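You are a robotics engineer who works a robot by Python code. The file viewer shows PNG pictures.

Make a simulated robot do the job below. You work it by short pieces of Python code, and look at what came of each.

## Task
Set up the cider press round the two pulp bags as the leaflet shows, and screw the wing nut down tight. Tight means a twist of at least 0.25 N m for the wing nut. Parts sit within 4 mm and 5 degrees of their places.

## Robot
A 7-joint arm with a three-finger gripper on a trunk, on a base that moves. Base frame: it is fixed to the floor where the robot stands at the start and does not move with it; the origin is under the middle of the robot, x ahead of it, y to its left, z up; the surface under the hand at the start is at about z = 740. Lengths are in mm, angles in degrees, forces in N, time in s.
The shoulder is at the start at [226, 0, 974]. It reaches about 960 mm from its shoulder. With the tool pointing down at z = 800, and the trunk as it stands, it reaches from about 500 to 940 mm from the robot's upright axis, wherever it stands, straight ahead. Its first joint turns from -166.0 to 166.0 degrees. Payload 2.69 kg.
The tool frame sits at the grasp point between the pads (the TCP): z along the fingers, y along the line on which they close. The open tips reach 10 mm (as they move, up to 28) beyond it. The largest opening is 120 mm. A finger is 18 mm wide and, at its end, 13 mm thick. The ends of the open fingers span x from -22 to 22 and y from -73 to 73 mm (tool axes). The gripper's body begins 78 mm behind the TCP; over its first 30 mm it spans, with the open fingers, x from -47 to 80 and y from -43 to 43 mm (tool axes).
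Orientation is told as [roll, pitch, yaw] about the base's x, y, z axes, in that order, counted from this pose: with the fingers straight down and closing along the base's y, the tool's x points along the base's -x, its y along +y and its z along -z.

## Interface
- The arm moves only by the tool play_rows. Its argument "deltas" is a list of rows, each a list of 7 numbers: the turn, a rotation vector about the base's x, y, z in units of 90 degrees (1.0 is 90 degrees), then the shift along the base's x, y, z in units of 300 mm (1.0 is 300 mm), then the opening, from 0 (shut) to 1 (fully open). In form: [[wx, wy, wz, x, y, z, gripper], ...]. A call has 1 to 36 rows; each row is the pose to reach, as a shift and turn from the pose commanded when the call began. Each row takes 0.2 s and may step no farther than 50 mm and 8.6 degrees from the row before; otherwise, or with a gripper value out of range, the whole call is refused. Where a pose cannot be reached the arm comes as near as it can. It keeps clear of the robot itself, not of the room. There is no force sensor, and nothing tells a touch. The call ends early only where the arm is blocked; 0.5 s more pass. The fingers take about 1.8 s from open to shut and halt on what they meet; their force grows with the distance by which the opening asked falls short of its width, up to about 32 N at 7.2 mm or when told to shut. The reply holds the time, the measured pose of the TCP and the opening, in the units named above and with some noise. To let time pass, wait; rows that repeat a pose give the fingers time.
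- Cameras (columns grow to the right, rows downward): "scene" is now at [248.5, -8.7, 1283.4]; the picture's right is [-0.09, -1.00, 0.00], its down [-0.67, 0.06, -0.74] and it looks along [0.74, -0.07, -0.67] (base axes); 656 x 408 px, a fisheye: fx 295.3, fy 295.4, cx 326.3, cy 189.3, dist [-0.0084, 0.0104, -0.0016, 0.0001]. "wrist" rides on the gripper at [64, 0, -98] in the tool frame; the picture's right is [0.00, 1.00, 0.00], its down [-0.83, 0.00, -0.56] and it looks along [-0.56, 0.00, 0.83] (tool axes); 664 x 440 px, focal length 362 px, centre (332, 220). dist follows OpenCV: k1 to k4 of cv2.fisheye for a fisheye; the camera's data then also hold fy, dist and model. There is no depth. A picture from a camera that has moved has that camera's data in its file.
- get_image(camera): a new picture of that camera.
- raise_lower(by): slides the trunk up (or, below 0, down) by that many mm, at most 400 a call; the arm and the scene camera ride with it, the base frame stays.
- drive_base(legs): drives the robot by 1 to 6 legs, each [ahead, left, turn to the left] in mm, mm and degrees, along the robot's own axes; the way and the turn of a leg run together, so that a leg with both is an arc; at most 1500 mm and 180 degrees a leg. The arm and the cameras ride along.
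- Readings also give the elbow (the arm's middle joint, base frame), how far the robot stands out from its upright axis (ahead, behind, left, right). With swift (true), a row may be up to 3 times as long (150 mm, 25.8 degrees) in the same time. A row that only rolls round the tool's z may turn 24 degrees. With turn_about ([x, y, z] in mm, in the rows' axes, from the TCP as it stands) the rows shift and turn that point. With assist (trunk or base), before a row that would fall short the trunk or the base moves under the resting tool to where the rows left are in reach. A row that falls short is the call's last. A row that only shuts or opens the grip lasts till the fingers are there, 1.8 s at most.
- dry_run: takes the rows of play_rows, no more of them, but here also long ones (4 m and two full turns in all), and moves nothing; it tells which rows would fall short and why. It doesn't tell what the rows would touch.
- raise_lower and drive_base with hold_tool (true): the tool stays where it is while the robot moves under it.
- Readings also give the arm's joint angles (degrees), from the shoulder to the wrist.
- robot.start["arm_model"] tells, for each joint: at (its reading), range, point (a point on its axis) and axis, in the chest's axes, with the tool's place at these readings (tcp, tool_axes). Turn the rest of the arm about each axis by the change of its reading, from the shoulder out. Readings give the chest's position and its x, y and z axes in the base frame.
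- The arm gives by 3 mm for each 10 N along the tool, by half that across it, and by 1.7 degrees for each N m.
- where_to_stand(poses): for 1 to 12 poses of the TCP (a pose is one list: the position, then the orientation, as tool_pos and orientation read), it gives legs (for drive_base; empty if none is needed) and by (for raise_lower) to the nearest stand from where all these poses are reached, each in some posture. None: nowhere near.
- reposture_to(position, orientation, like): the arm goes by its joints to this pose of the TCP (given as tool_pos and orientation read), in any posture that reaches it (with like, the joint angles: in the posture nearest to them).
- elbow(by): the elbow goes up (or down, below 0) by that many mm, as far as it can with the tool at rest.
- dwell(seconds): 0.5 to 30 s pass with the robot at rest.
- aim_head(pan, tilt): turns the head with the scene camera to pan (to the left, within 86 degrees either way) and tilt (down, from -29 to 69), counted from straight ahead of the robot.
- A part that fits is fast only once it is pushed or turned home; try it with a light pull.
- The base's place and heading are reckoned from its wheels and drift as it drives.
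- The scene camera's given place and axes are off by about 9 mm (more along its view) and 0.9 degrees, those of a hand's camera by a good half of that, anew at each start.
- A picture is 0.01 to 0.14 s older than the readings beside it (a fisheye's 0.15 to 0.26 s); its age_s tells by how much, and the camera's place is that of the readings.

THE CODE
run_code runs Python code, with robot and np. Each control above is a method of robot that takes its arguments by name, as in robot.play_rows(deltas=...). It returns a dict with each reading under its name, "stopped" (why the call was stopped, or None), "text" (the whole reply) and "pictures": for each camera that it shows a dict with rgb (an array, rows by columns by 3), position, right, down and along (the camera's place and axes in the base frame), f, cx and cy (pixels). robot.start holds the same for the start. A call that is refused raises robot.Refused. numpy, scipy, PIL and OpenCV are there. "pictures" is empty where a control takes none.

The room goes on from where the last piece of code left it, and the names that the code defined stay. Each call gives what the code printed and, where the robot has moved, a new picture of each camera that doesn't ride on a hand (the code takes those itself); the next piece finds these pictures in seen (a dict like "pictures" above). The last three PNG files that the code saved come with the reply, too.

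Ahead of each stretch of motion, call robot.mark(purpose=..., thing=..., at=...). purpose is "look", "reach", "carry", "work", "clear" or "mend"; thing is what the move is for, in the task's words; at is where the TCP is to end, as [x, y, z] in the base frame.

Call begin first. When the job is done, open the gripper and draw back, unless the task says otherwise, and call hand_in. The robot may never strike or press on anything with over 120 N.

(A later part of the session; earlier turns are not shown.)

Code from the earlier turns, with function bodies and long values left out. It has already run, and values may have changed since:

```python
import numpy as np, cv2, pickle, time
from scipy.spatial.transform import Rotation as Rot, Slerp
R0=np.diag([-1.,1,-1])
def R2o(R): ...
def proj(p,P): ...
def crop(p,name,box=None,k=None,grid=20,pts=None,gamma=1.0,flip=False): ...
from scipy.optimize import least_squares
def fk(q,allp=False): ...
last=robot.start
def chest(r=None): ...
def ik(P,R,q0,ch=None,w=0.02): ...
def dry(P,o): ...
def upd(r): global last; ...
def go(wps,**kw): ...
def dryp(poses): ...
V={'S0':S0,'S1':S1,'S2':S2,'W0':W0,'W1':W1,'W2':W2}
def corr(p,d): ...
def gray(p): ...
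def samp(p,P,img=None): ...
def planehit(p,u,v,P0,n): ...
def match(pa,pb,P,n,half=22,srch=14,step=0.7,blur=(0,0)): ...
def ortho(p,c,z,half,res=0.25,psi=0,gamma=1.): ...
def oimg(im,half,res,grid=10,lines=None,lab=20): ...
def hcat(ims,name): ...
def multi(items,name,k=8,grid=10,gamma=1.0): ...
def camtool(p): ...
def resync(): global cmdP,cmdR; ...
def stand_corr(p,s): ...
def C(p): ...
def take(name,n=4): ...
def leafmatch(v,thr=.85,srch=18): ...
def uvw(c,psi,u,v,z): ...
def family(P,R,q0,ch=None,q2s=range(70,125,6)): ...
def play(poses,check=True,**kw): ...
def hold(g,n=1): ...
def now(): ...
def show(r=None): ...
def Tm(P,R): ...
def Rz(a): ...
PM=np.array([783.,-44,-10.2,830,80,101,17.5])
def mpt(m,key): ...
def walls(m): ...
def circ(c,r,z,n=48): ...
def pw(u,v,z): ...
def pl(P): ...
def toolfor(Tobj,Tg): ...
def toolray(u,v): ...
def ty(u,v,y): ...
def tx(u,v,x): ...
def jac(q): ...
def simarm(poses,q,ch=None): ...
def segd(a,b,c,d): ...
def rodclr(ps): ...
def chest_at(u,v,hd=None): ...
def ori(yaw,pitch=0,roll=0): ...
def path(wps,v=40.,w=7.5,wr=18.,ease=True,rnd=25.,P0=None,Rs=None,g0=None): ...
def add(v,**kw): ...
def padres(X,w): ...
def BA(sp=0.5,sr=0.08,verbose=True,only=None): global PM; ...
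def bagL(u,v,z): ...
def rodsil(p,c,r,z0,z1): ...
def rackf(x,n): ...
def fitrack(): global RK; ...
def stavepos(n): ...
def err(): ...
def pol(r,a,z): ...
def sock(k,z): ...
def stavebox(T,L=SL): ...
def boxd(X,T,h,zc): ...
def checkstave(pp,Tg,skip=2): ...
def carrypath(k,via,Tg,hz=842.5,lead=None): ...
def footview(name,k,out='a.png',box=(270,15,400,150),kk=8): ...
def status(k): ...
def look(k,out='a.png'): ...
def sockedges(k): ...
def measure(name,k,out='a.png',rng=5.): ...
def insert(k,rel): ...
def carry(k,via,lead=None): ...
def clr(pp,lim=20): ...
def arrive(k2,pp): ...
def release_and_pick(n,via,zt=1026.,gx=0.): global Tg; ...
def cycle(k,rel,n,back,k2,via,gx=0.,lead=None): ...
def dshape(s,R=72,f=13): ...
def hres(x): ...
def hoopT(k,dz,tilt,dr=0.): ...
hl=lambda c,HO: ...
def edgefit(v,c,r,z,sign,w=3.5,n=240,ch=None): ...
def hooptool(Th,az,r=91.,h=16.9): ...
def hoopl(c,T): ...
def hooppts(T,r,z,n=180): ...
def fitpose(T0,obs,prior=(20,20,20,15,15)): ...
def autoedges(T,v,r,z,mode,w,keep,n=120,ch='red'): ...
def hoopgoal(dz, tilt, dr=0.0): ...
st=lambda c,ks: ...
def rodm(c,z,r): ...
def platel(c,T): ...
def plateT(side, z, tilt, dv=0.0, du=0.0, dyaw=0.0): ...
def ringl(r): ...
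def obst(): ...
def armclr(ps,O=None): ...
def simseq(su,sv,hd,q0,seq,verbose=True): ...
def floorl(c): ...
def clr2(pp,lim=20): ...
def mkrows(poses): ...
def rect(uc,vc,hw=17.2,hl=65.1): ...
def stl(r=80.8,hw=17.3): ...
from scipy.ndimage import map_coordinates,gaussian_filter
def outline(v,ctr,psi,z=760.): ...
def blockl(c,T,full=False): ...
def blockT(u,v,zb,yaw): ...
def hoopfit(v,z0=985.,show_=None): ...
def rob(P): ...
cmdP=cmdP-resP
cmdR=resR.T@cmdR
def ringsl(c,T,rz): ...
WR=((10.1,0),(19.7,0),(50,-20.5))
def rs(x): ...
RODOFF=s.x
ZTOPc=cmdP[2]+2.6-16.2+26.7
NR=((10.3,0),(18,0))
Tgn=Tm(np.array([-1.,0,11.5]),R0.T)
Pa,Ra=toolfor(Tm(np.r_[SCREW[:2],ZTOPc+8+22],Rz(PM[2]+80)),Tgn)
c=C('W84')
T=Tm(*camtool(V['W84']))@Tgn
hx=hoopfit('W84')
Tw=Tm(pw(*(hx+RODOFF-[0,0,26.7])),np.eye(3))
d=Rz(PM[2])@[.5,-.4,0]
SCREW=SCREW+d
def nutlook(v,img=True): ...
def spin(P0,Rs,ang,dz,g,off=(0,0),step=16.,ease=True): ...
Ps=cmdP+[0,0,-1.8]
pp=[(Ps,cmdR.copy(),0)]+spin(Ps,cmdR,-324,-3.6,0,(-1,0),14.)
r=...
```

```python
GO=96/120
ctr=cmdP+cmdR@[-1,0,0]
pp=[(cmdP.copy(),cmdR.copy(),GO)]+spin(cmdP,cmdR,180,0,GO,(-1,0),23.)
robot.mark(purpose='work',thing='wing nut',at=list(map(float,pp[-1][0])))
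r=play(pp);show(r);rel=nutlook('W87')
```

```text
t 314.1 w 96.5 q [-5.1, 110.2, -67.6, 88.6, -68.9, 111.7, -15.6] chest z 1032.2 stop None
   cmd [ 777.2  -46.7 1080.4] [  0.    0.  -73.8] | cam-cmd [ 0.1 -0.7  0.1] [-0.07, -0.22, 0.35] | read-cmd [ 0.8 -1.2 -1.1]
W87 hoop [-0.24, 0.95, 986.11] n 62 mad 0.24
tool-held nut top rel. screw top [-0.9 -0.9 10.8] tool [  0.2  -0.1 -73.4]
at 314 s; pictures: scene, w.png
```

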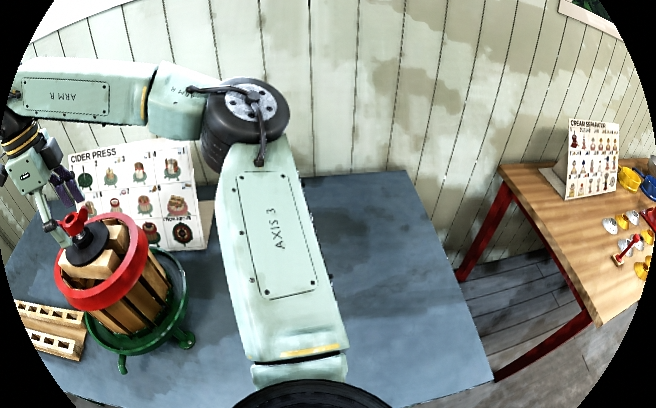

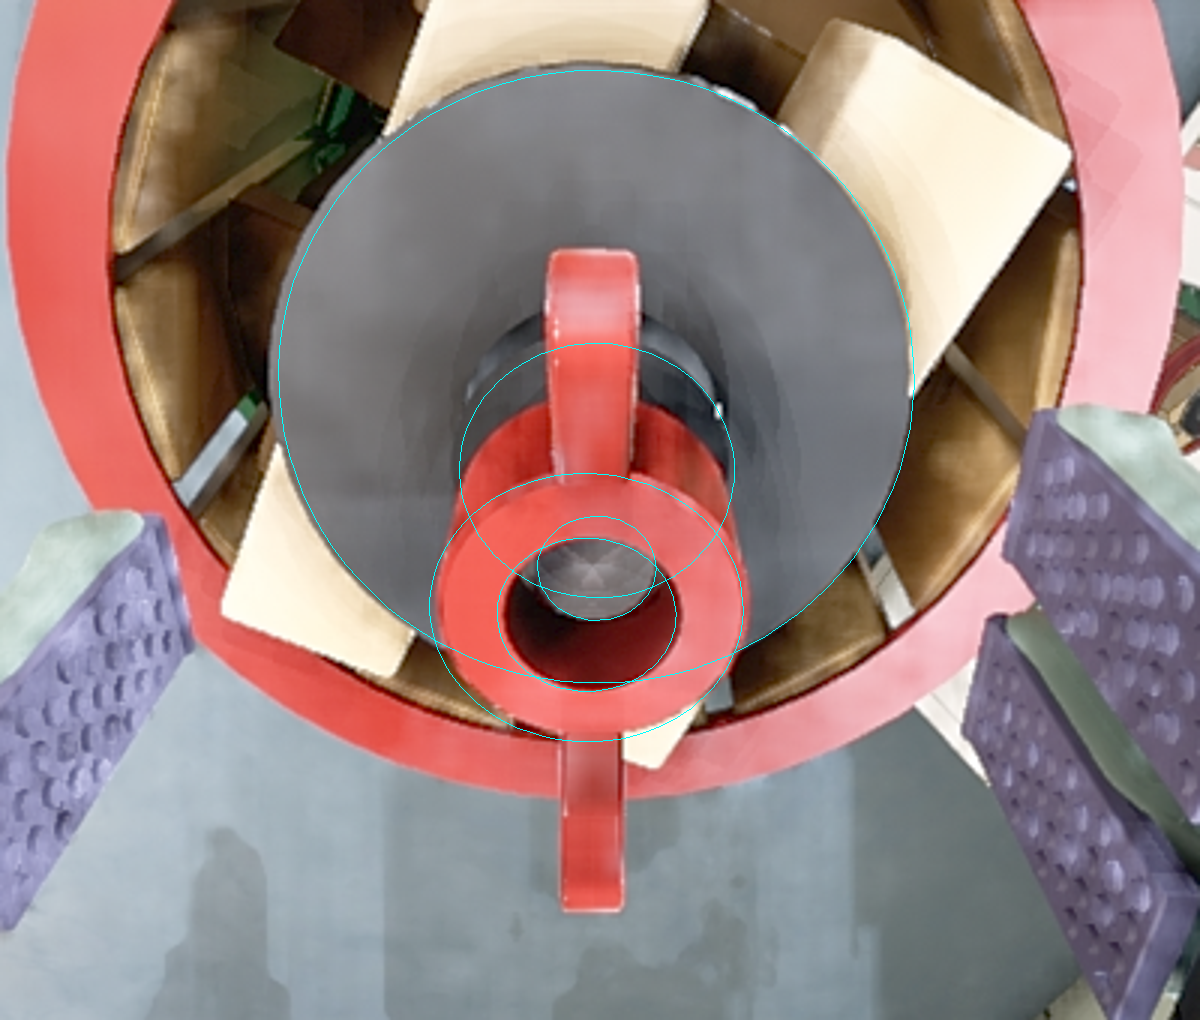

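```python
def tips(v):
    im=V[v]['rgb'].astype(float);s=gaussian_filter((im[...,0]-np.maximum(im[...,1],im[...,2]))/(im[...,0]+40),.7);out=[]
    for y0,y1,sg in((62,105,1),(285,325,-1)):
        best=None
        for x in range(300,352):
            col=s[y0:y1,x-3:x+4].mean(1);g=sg*np.gradient(col);i=int(np.argmax(g[1:-1]))+1
            y=y0+i+.5*(g[i-1]-g[i+1])/(g[i-1]-2*g[i]+g[i+1]-1e-9)
            yy=int(round(y+sg*7));row=s[yy,x-22:x+23];sym=-abs(row-row[::-1]).mean()+.3*g[i]
            if best is None or sym>best[0]: best=(sym,x,y,yy)
        _,x,y,yy=best;row=s[yy,x-22:x+23];g=np.gradient(row);out.append((x-22+(np.argmax(g)+np.argmin(g))/2,y))
    return np.array(out)
t83=tips('W83');print(t83)
def rayz(q,z): o,d=toolray(*q);return o+d*(z-o[2])/d[2]
def rayx(q,x): o,d=toolray(*q);return o+d*(x-o[0])/d[0]
TIPM=np.array([rayz(t83[0],7.),rayz(t83[1],4.)])-[-1,0,11.5];print(TIPM)
def nutpose(v,tp=None):
    tp=tips(v) if tp is None else np.array(tp)
    def rs(x):
        r=[]
        for q,m in zip(tp,TIPM):
            o,d=toolray(*q);P=x[:3]+Rz(x[3])@(m*[1,0,1]);r+=list(np.cross(P-o,d/np.linalg.norm(d)))
        return r
    return least_squares(rs,[-1,0,11.5,0]).x
for v in('W83','W84','W85','W86','W87'):
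    x=nutpose(v);P,R=camtool(V[v]);print(v,np.round(tips(v),1).tolist(),np.round(x,2).tolist(),'cmd z of nut top %.1f'%(V[v]['cmd'][0][2]-x[2]))
```

```text
[[324.   81.4]
 [325.  304.6]]
[[ 42.2   0.2  -4.5]
 [-40.7  -0.4  -7.5]]
W83 [[324.0, 81.4], [325.0, 304.6]] [-1.0, -0.07, 11.5, 0.41] cmd z of nut top 763.5
W84 [[323.0, 81.3], [325.5, 305.3]] [-0.88, -0.1, 11.03, 0.09] cmd z of nut top 1088.8
W85 [[323.0, 81.0], [325.5, 305.4]] [-0.77, -0.09, 10.89, 0.09] cmd z of nut top 1074.9
W86 [[323.0, 80.0], [340.0, 319.9]] [1.67, 2.75, 1.5, -3.52] cmd z of nut top 1078.9
W87 [[327.0, 84.1], [327.0, 303.8]] [-2.06, 0.71, 12.95, 0.43] cmd z of nut top 1067.4
at 314 s; pictures: none, as the robot has not moved
```

```python
x=nutpose('W87');ctr=cmdP+cmdR@[x[0],x[1],0];zn=cmdP[2]-x[2];print(ctr,zn)
Pg=np.r_[ctr[:2],zn+11.5];Rg=cmdR.copy()
pp=[(Pg,Rg,.68),(Pg,Rg,0)]+spin(Pg,Rg,-180,-3.5,0,step=18.)
robot.mark(purpose='work',thing='wing nut',at=list(map(float,pp[-1][0])))
r=play(pp);show(r);Tgn=Tm(np.array([0,0,11.5]),R0.T);rel=nutlook('W88');print(tips('W88'),nutpose('W88'))
```

```text
[ 778.5  -48.5 1080.4] 1067.4471396897363
t 318.0 w 34.3 q [-0.7, 120.7, -77.6, 89.3, -58.6, 100.3, 159.2] chest z 1032.5 stop None
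   cmd [ 778.5  -48.5 1075.4] [  0.    0.  106.2] | cam-cmd [-0.5  1.4  0.3] [0.7, 0.18, 0.23] | read-cmd [-0.6  2.1 -0.1]
W88 hoop [-0.66, 0.35, 985.04] n 45 mad 0.21
tool-held nut top rel. screw top [-0.4  1.3  7. ] tool [ -0.   -0.7 106.5]
[[324.   76.7]
 [340.  319. ]] [ 2.5  2.9  1.2 -3.3]
at 318 s; pictures: scene, w.png
```

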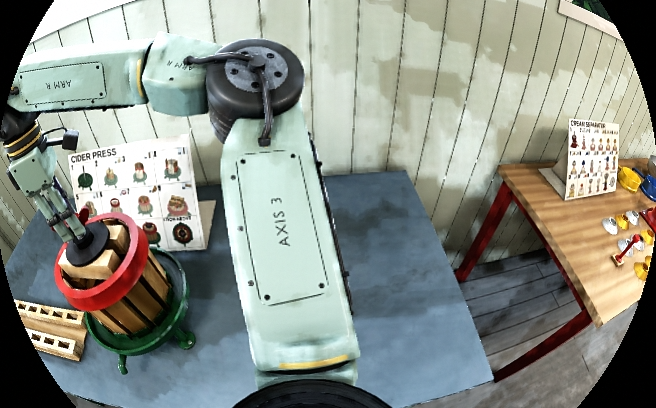

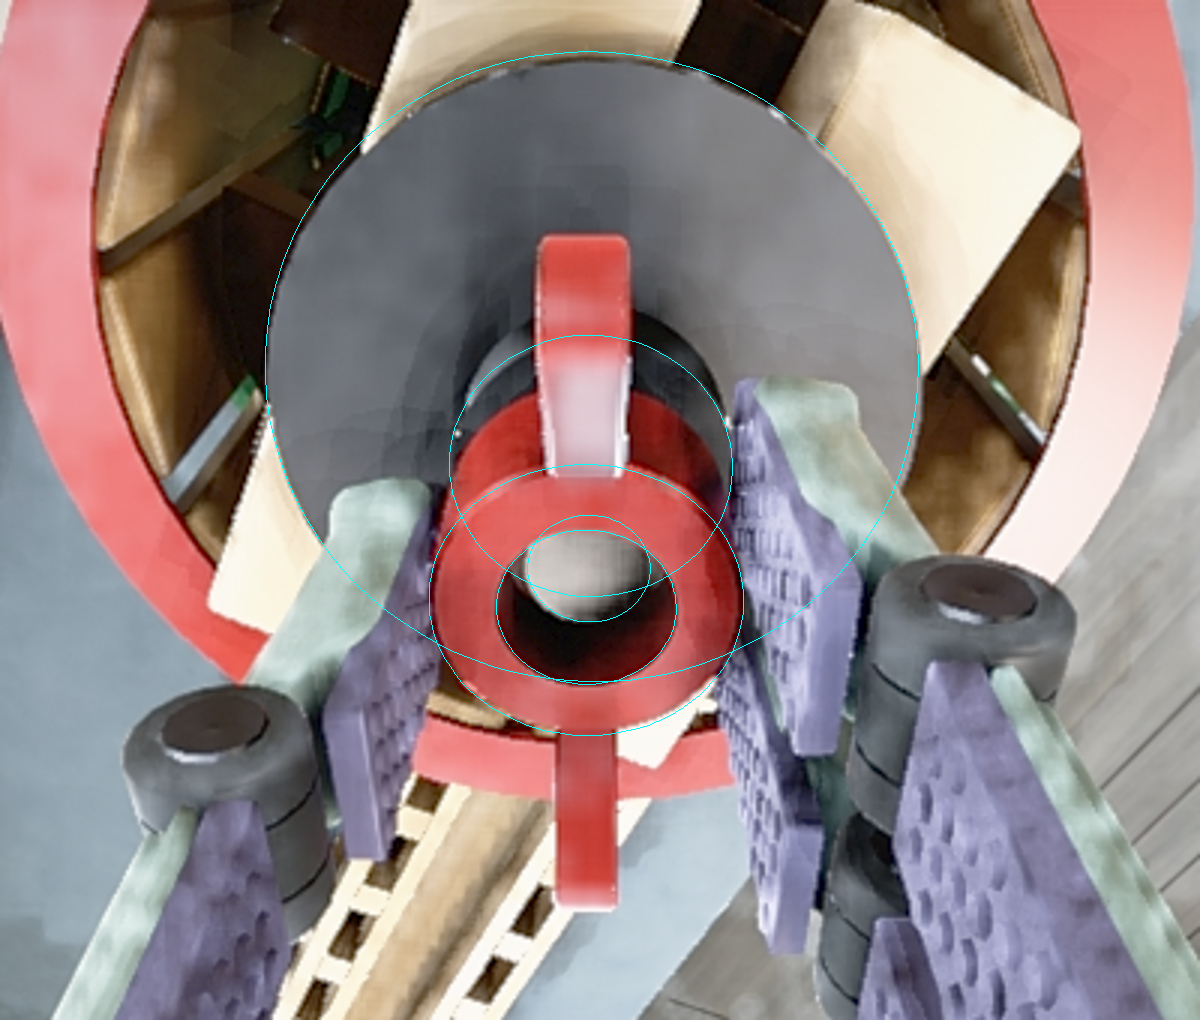

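```python
CEN=np.array([777.7,-47.45]);Rend=cmdR.copy();Rbeg=Rz(180)@Rend
zn=1065.4   # nut top, commanded frame
Tgn=Tm(np.array([-1,0,11.5]),R0.T)
def halfturn(zn,ang=-180,step=20.):
    Po=np.r_[CEN,zn+11.5]
    pp=[(Po,cmdR.copy(),GO)]+spin(Po,cmdR,180,0,GO,step=23.)
    Rb=pp[-1][1]
    return pp+[(Po,Rb,0)]+spin(Po,Rb,ang,4*ang/360,0,step=step)
def wingang(v):
    # angle of the near wing against the tool's x, from its two flanks
    im=V[v]['rgb'].astype(float);s=gaussian_filter((im[...,0]-np.maximum(im[...,1],im[...,2]))/(im[...,0]+40),.7)
    ys=np.arange(92,112);xs=[]
    for y in ys:
        g=np.gradient(s[y,200:450]);xs.append(200+(np.argmax(g)+np.argmin(g))/2)
    P=rayz((np.median(xs),ys.mean()),4.);return float(np.degrees(np.arctan2(P[1],P[0]+1)))
for i in range(4):
    pp=halfturn(zn)
    robot.mark(purpose='work',thing='wing nut',at=list(map(float,pp[-1][0])))
    r=play(pp);zn-=2;show(r);v='W%d'%(89+i);rel=nutlook(v,img=(i==3));wa=wingang(v);print('wing',round(wa,1),'near tip',tips(v)[0])
    if abs(wa)>4 or abs(rel[2]-(zn-1058.3))>1.8: print('check');nutlook(v);break
```

```text
t 323.9 w 34.3 q [-1.0, 119.6, -76.6, 89.3, -59.7, 101.5, 160.0] chest z 1031.8 stop None
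   cmd [ 777.7  -47.5 1074.9] [  0.    0.  106.2] | cam-cmd [ 0.3 -0.2 -0.9] [0.46, 0.15, 0.11] | read-cmd [ 0.6  0.8 -2.3]
W89 hoop [-0.64, 0.37, 985.28] n 46 mad 0.23
tool-held nut top rel. screw top [-0.7  1.5  5.1] tool [  0.   -0.5 106.4]
wing 1.0 near tip [324.5  80. ]
t 331.0 w 34.3 q [-1.1, 118.9, -76.5, 89.6, -60.3, 101.5, 160.4] chest z 1032.6 stop None
   cmd [ 777.7  -47.5 1072.9] [  0.    0.  106.2] | cam-cmd [1.2 0.7 0. ] [0.47, 0.05, -0.0] | read-cmd [ 0.9  0.8 -1.4]
W90 hoop [0.62, 0.93, 985.8] n 45 mad 0.18
tool-held nut top rel. screw top [-1.2  2.   3.5] tool [ -0.1  -0.5 106.2]
wing 1.4 near tip [325.   77.1]
t 337.8 w 34.3 q [-0.7, 121.0, -78.6, 89.7, -58.4, 99.7, 159.3] chest z 1032.1 stop None
   cmd [ 777.7  -47.5 1070.9] [  0.    0.  106.2] | cam-cmd [ 1.1 -1.6 -0.8] [0.09, 0.16, -0.02] | read-cmd [-0.3  0.2 -1.2]
W91 hoop [0.0, -0.75, 985.12] n 47 mad 0.21
tool-held nut top rel. screw top [-0.2  1.3  1.3] tool [  0.1  -0.1 106.2]
wing 1.0 near tip [326.  79.]
t 344.6 w 34.3 q [-0.7, 119.4, -77.2, 90.3, -60.0, 100.5, 160.1] chest z 1032.8 stop None
   cmd [ 777.7  -47.5 1068.9] [  0.    0.  106.2] | cam-cmd [ 0.1 -1.5 -1.7] [0.41, -0.08, 0.13] | read-cmd [ 0.7  1.2 -2.7]
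W92 hoop [-0.77, -0.61, 984.88] n 45 mad 0.19
tool-held nut top rel. screw top [-0.5  1.2 -1.3] tool [ -0.2  -0.4 106.4]
wing 0.7 near tip [325.5  81.1]
at 345 s; pictures: scene, w.png
```

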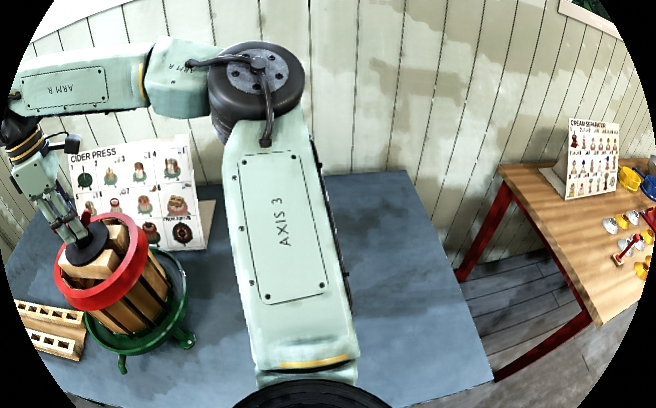

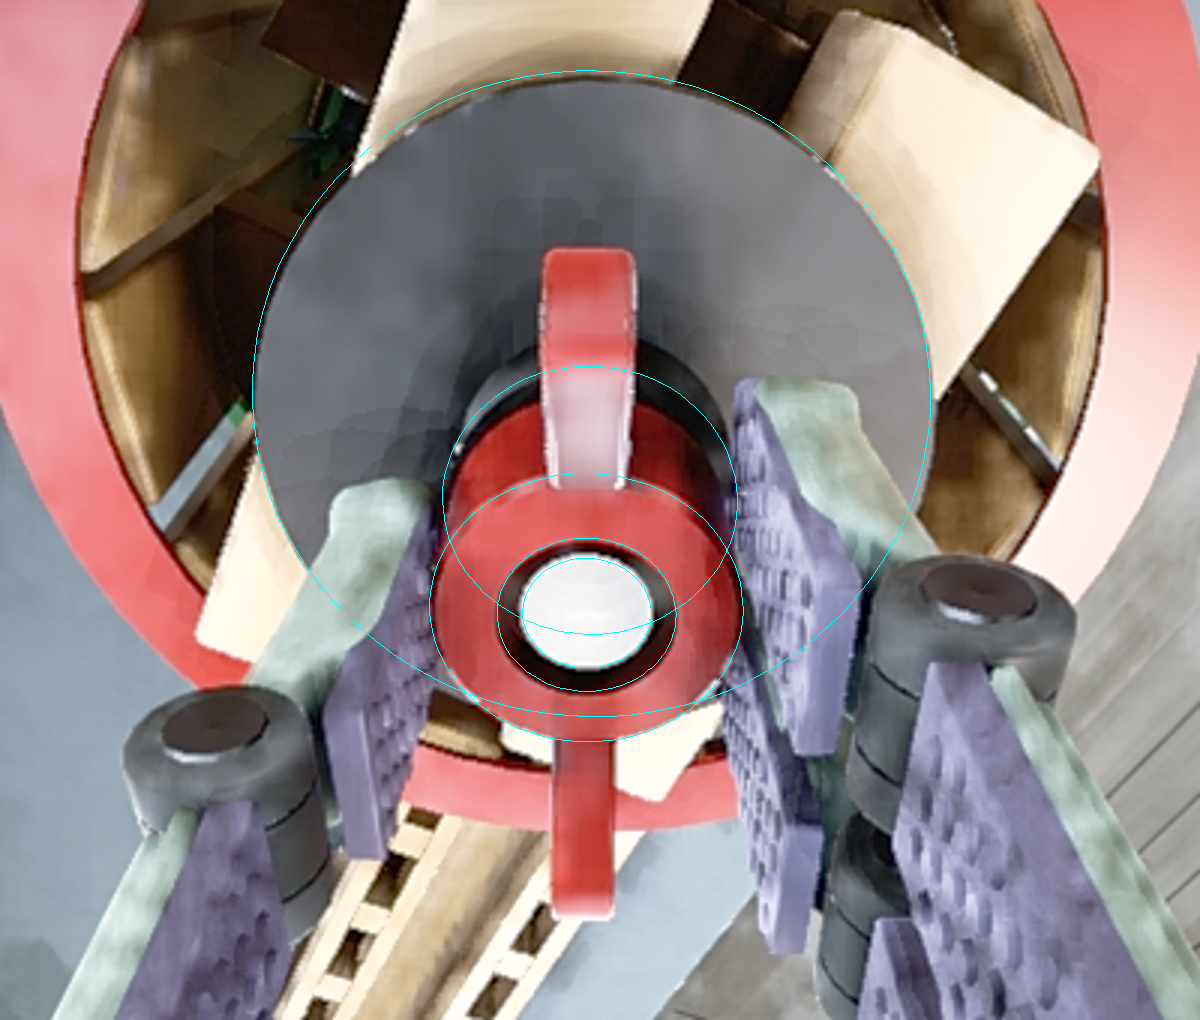

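```python
zn+=.5
pp=halfturn(zn)
robot.mark(purpose='work',thing='wing nut',at=list(map(float,pp[-1][0])))
r=play(pp);zn-=2;show(r);rel=nutlook('W93');print('wing',round(wingang('W93'),1),'near tip',tips('W93')[0])
take('S93',4)
multi([(V['W93'],(265,100,385,260),None,6),(V['S93'],(55,195,115,275),None,12)],'a.png',gamma=.55)
```

```text
t 351.6 w 34.3 q [-1.1, 118.7, -76.9, 90.0, -60.5, 101.2, 160.2] chest z 1033.1 stop None
   cmd [ 777.7  -47.5 1067.4] [  0.    0.  106.2] | cam-cmd [ 0.5  0.  -0.1] [0.27, 0.1, 0.14] | read-cmd [ 1.   0.6 -1.7]
W93 hoop [-0.51, 0.74, 985.58] n 45 mad 0.20
tool-held nut top rel. screw top [-0.7  1.4 -1.9] tool [  0.   -0.3 106.4]
wing 1.2 near tip [326.   78.2]
at 352 s; pictures: scene, w.png, a.png
```

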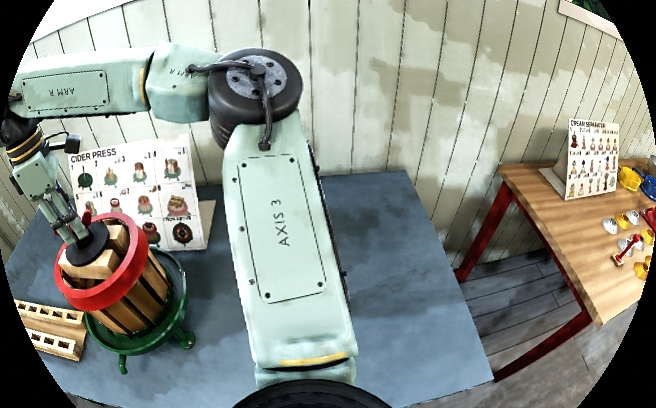

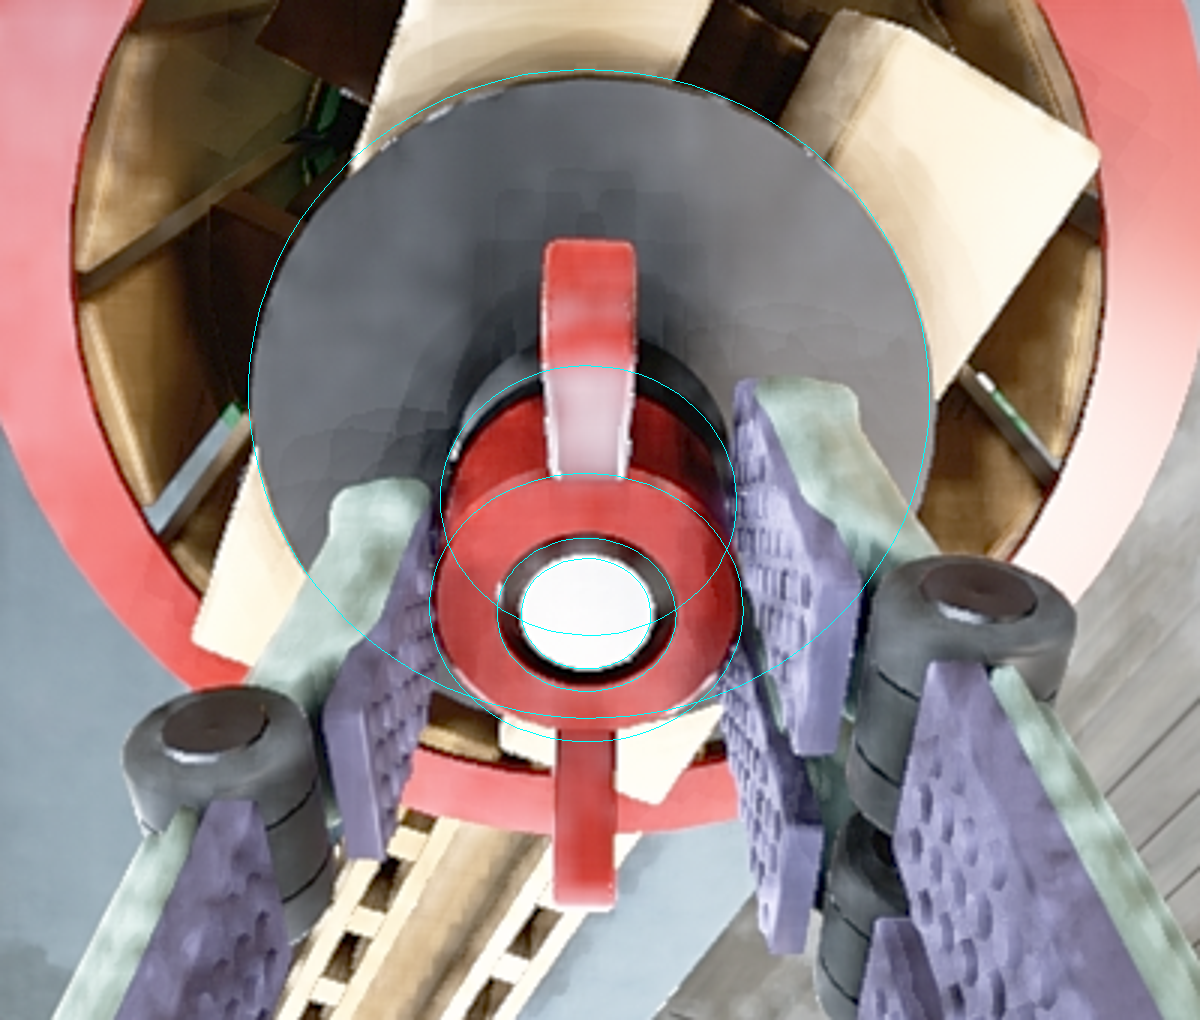

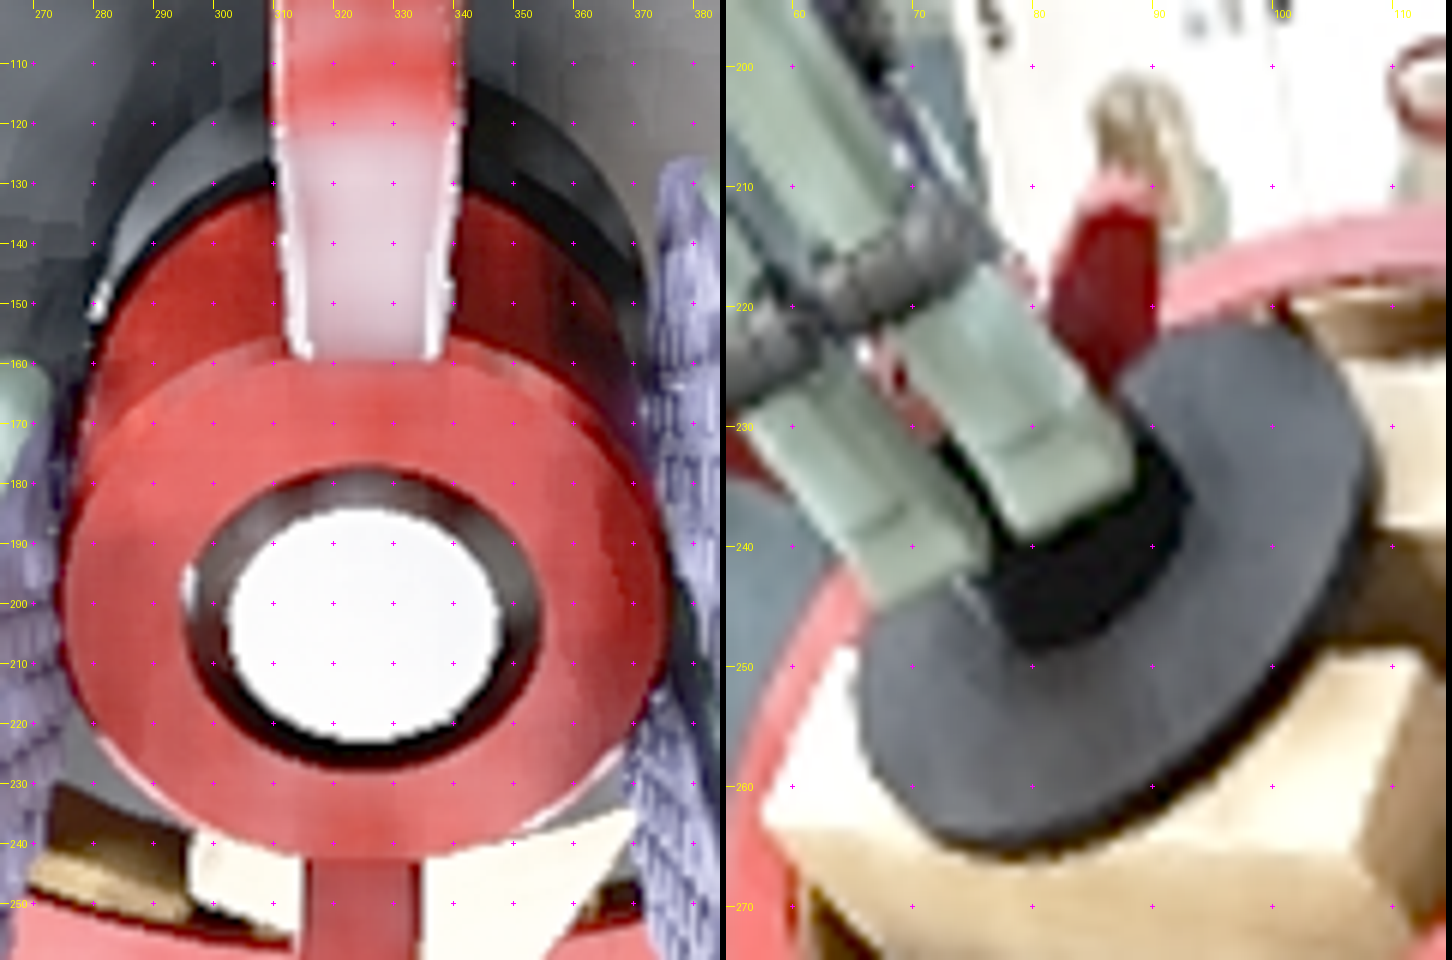

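```python
Po=np.r_[CEN,zn+11.5]
pp=[(Po,cmdR.copy(),GO)]+spin(Po,cmdR,180,0,GO,step=23.)
robot.mark(purpose='work',thing='wing nut',at=list(map(float,Po)))
r=play(pp);show(r);rel=nutlook('W94',img=False);print(tips('W94'),nutpose('W94'))
take('S94',4)
multi([(V['W94'],(265,100,385,260),None,6),(V['S94'],(55,195,115,275),None,12)],'a.png',gamma=.55)
```

```text
t 354.9 w 95.9 q [-4.4, 109.6, -68.9, 90.1, -69.1, 110.2, -15.6] chest z 1033.8 stop None
   cmd [ 777.7  -47.5 1067.4] [  0.    0.  -73.8] | cam-cmd [ 1.6 -0.6 -0.2] [-0.32, -0.0, 0.5] | read-cmd [ 1.4 -0.1 -1.3]
W94 hoop [0.46, 0.98, 985.95] n 57 mad 0.20
tool-held nut top rel. screw top [ 0.5 -1.2 -2.3] tool [ -0.1  -0.3 -73.3]
[[325.5  79.2]
 [322.5 304.1]] [-0.3 -0.4 11.2  1.4]
at 355 s; pictures: scene, a.png
```

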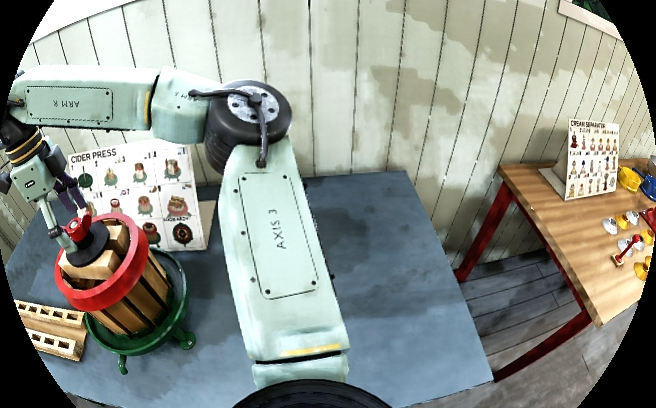

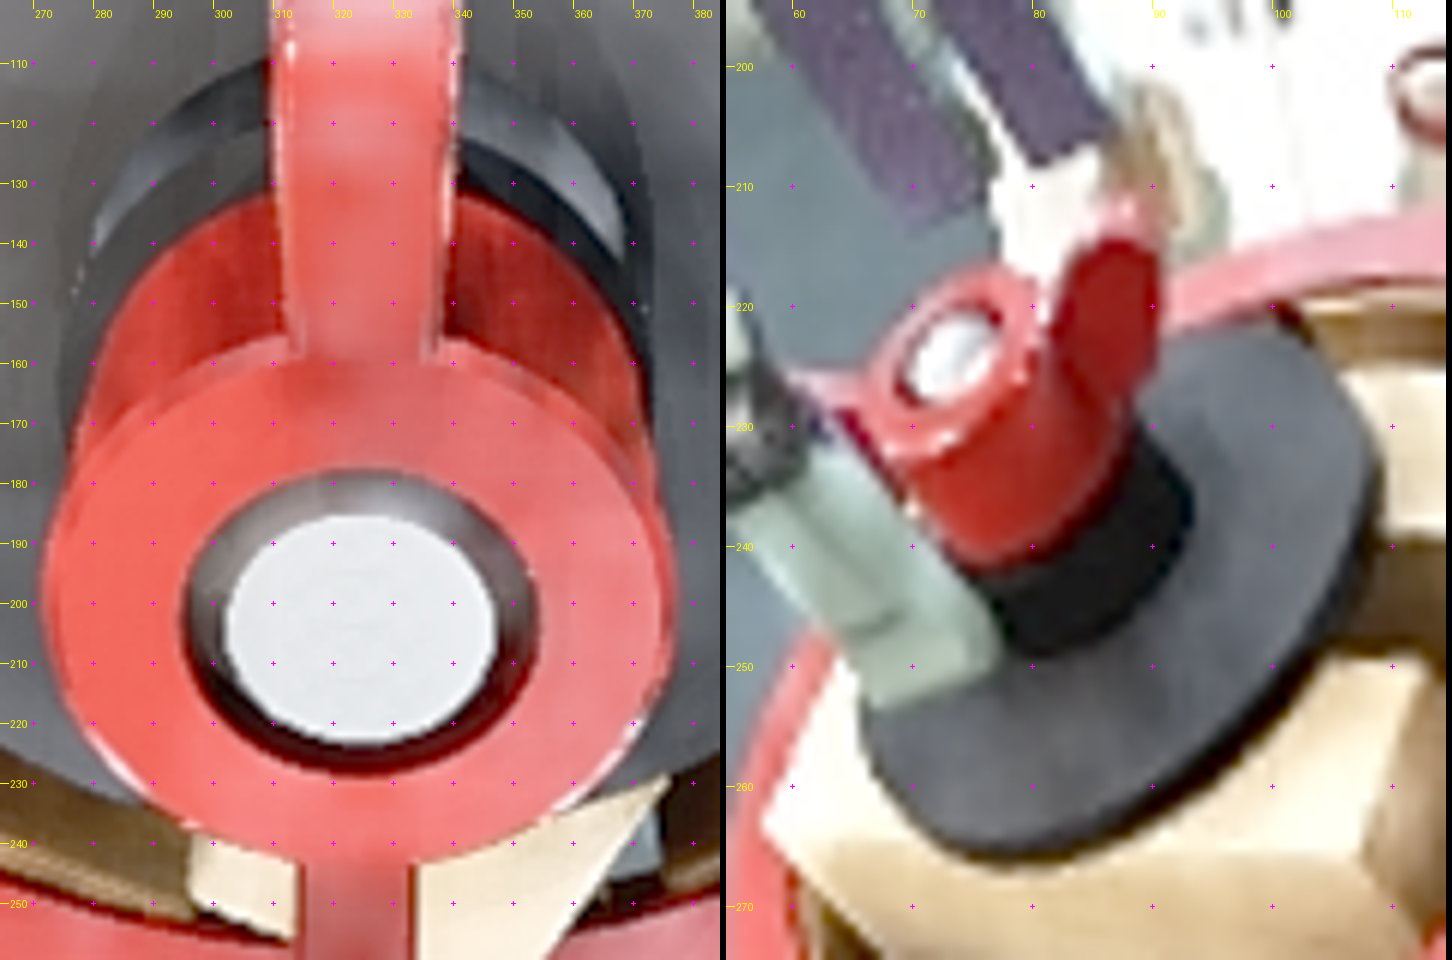

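```python
Pg=np.r_[CEN,zn+11.5]
pp=[(Pg,cmdR.copy(),0)]+spin(Pg,cmdR,-130,-130*4/360,0,step=18.)
robot.mark(purpose='work',thing='wing nut',at=list(map(float,Pg+[0,0,-2])))
r=play(pp);turned=130;k=95
def status(k):
    v='W%d'%k;take(v,3);P,R=camtool(V[v]);rv=np.degrees(Rot.from_matrix(R@cmdR.T).as_rotvec());wa=wingang(v)
    dy=(last['orientation'][2]-R2o(cmdR)[2]+180)%360-180
    print(v,'turned',turned,'wing %.1f'%wa,'yaw lag cam %.2f read %.2f'%(rv[2],dy),'dz %.1f'%(P-cmdP)[2],'w',last['width'],'q7',last['joint angles'][6]);return wa
wa=status(k)
while turned<180 and abs(wa-1.2)<2.5:
    r=play(spin(cmdP,cmdR,-25,-25*4/360,0,step=13.,ease=False));turned+=25;k+=1;wa=status(k)
rel=nutlook('W%d'%k)
```

```text
W95 turned 130 wing 1.2 yaw lag cam 0.04 read -0.24 dz -1.9 w 34.4 q7 111.3
W96 turned 155 wing 1.0 yaw lag cam 0.28 read 0.06 dz -0.5 w 34.4 q7 136.0
W97 turned 180 wing 1.4 yaw lag cam 0.06 read -0.24 dz 0.7 w 34.4 q7 159.7
W97 hoop [0.02, 0.31, 986.82] n 47 mad 0.21
tool-held nut top rel. screw top [-0.7  1.5 -4.3] tool [ -0.1  -0.4 106.3]
at 360 s; pictures: scene, w.png
```

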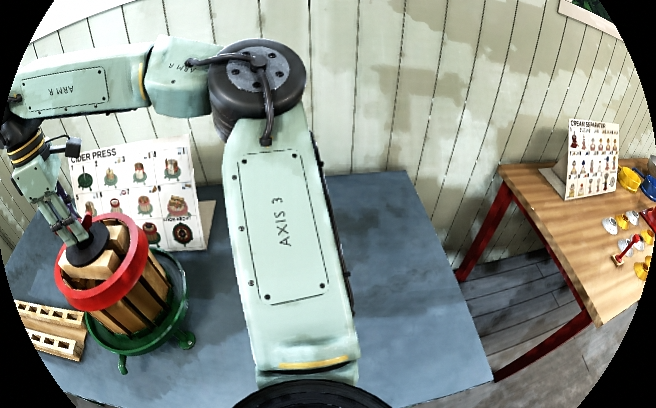

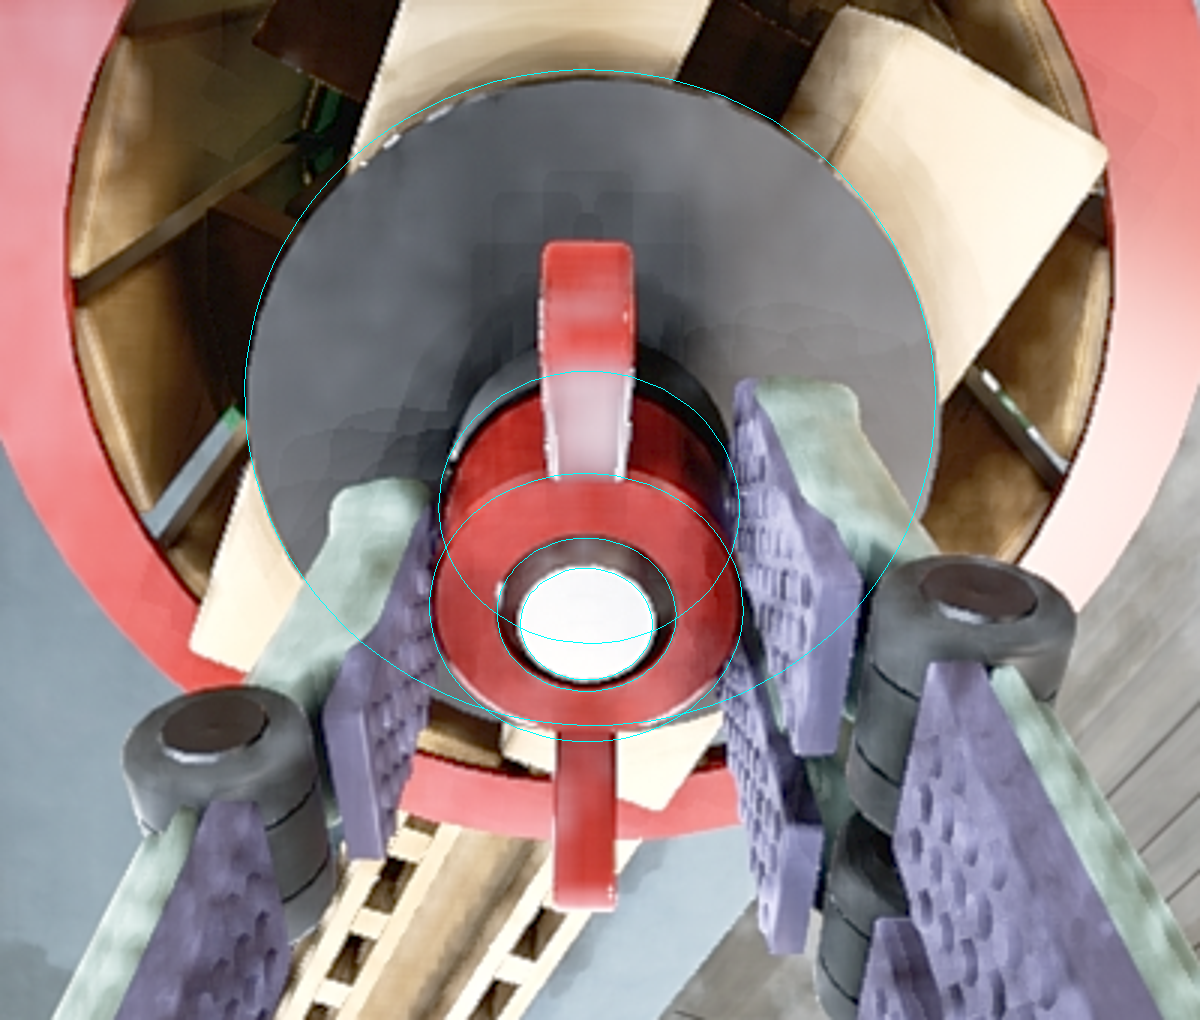

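```python
zn-=2;Po=np.r_[CEN,zn+11.5]
robot.mark(purpose='work',thing='wing nut',at=list(map(float,Po+[0,0,-1])))
pp=[(Po,cmdR.copy(),GO)]+spin(Po,cmdR,180,0,GO,step=23.);Rb=pp[-1][1]
pp+=[(Po,Rb,0)]+spin(Po,Rb,-30,-30*4/360,0,step=10.,ease=False)
r=play(pp);turned=30;k+=1;wa=status(k)
while turned<180 and abs(wa-1.2)<2.5:
    r=play(spin(cmdP,cmdR,-25,-25*4/360,0,step=9.,ease=False));turned+=25;k+=1;wa=status(k)
rel=nutlook('W%d'%k)
```

```text
W98 turned 30 wing 1.2 yaw lag cam -0.03 read -0.14 dz -0.8 w 34.4 q7 12.6
W99 turned 55 wing 1.2 yaw lag cam 0.12 read -0.04 dz -1.5 w 34.4 q7 35.9
W100 turned 80 wing 1.0 yaw lag cam 0.29 read 0.16 dz -1.1 w 34.4 q7 60.5
W101 turned 105 wing 1.0 yaw lag cam 0.26 read 0.06 dz 0.3 w 34.4 q7 86.1
W102 turned 130 wing 1.2 yaw lag cam 0.13 read -0.14 dz -1.4 w 34.4 q7 110.9
W103 turned 155 wing 0.7 yaw lag cam 0.21 read -0.04 dz -0.9 w 34.4 q7 135.7
W104 turned 180 wing 1.2 yaw lag cam 0.39 read 0.16 dz 0.6 w 34.4 q7 160.6
W104 hoop [0.03, -0.04, 986.5] n 48 mad 0.22
tool-held nut top rel. screw top [-0.7  1.5 -6.2] tool [ -0.2  -0.4 106.6]
at 371 s; pictures: scene, w.png
```

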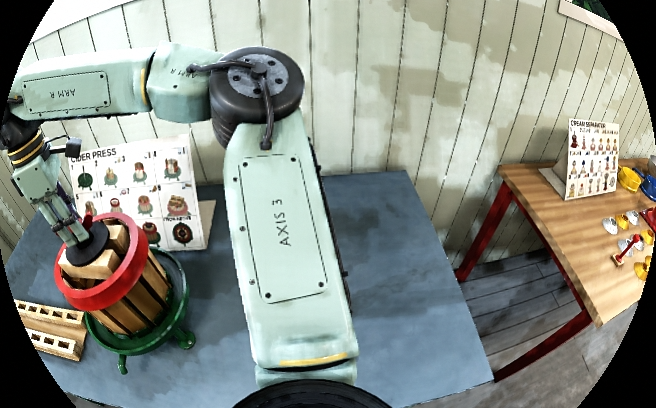

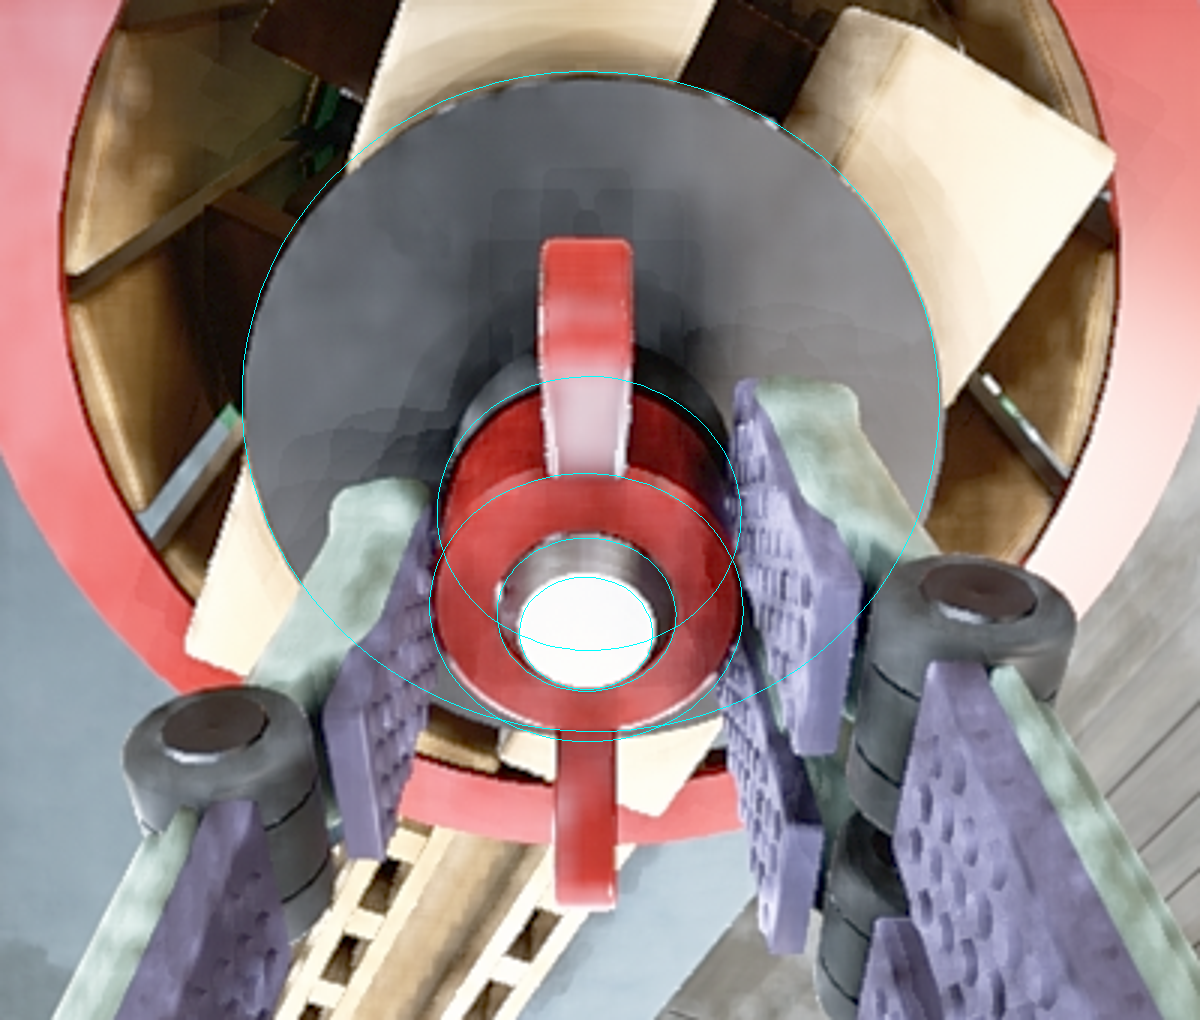

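```python
zn-=2;Po=np.r_[CEN,zn+11.5]
robot.mark(purpose='work',thing='wing nut',at=list(map(float,Po)))
pp=[(Po,cmdR.copy(),GO)]+spin(Po,cmdR,180,0,GO,step=23.)
r=play(pp);k+=1;v='W%d'%k;rel=nutlook(v,img=False);print(tips(v),nutpose(v));take('S%d'%k,4)
multi([(V[v],(265,100,385,260),None,6),(V['S%d'%k],(55,195,115,275),None,12)],'a.png',gamma=.55)
r=play([(Po,cmdR.copy(),0)]+spin(Po,cmdR,-20,-20*4/360,0,step=7.,ease=False));turned=20;k+=1;wa=status(k)
while turned<180 and abs(wa-1.2)<2.5:
    r=play(spin(cmdP,cmdR,-20,-20*4/360,0,step=7.,ease=False));turned+=20;k+=1;wa=status(k)
rel=nutlook('W%d'%k)
```

```text
W105 hoop [0.46, 0.78, 985.3] n 58 mad 0.16
tool-held nut top rel. screw top [ 0.3 -0.9 -6.3] tool [ -0.1  -0.2 -73.4]
Traceback (most recent call last):
  File "code163", line 4, in <module>
    r=play(pp);k+=1;v='W%d'%k;rel=nutlook(v,img=False);print(tips(v),nutpose(v));take('S%d'%k,4)
                                                             ~~~~^^^
  File "code156", line 8, in tips
    yy=int(round(y+sg*7));row=s[yy,x-22:x+23];sym=-abs(row-row[::-1]).mean()+.3*g[i]
                              ~^^^^^^^^^^^^^^
IndexError: index 800 is out of bounds for axis 0 with size 440
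at 375 s; pictures: scene
```

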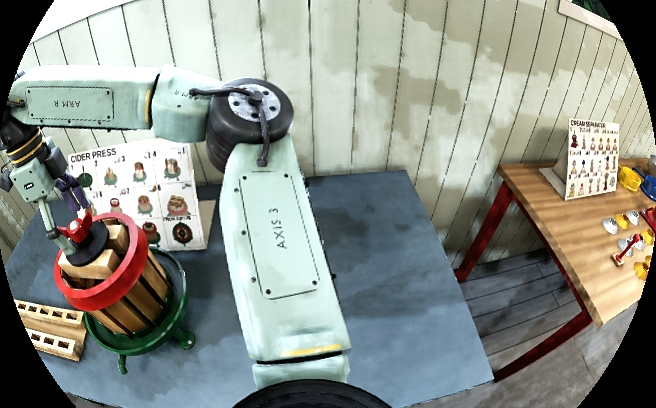

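```python
show();take('S105',4)
multi([(V['W105'],(265,100,385,260),None,6),(V['S105'],(55,195,115,275),None,12)],'a.png',gamma=.55)
crop(V['W105'],'w.png',k=2,grid=0,gamma=.7)
```

```text
t 374.5 w 96.3 q [-4.2, 109.6, -69.1, 90.3, -69.0, 109.8, -15.6] chest z 1031.6 stop None
   cmd [ 777.7  -47.5 1063.4] [  0.    0.  -73.8] | cam-cmd [ 1.4 -0.5 -0.8] [-0.24, 0.06, 0.38] | read-cmd [ 1.6 -1.  -0.9]
at 375 s; pictures: a.png, w.png
```

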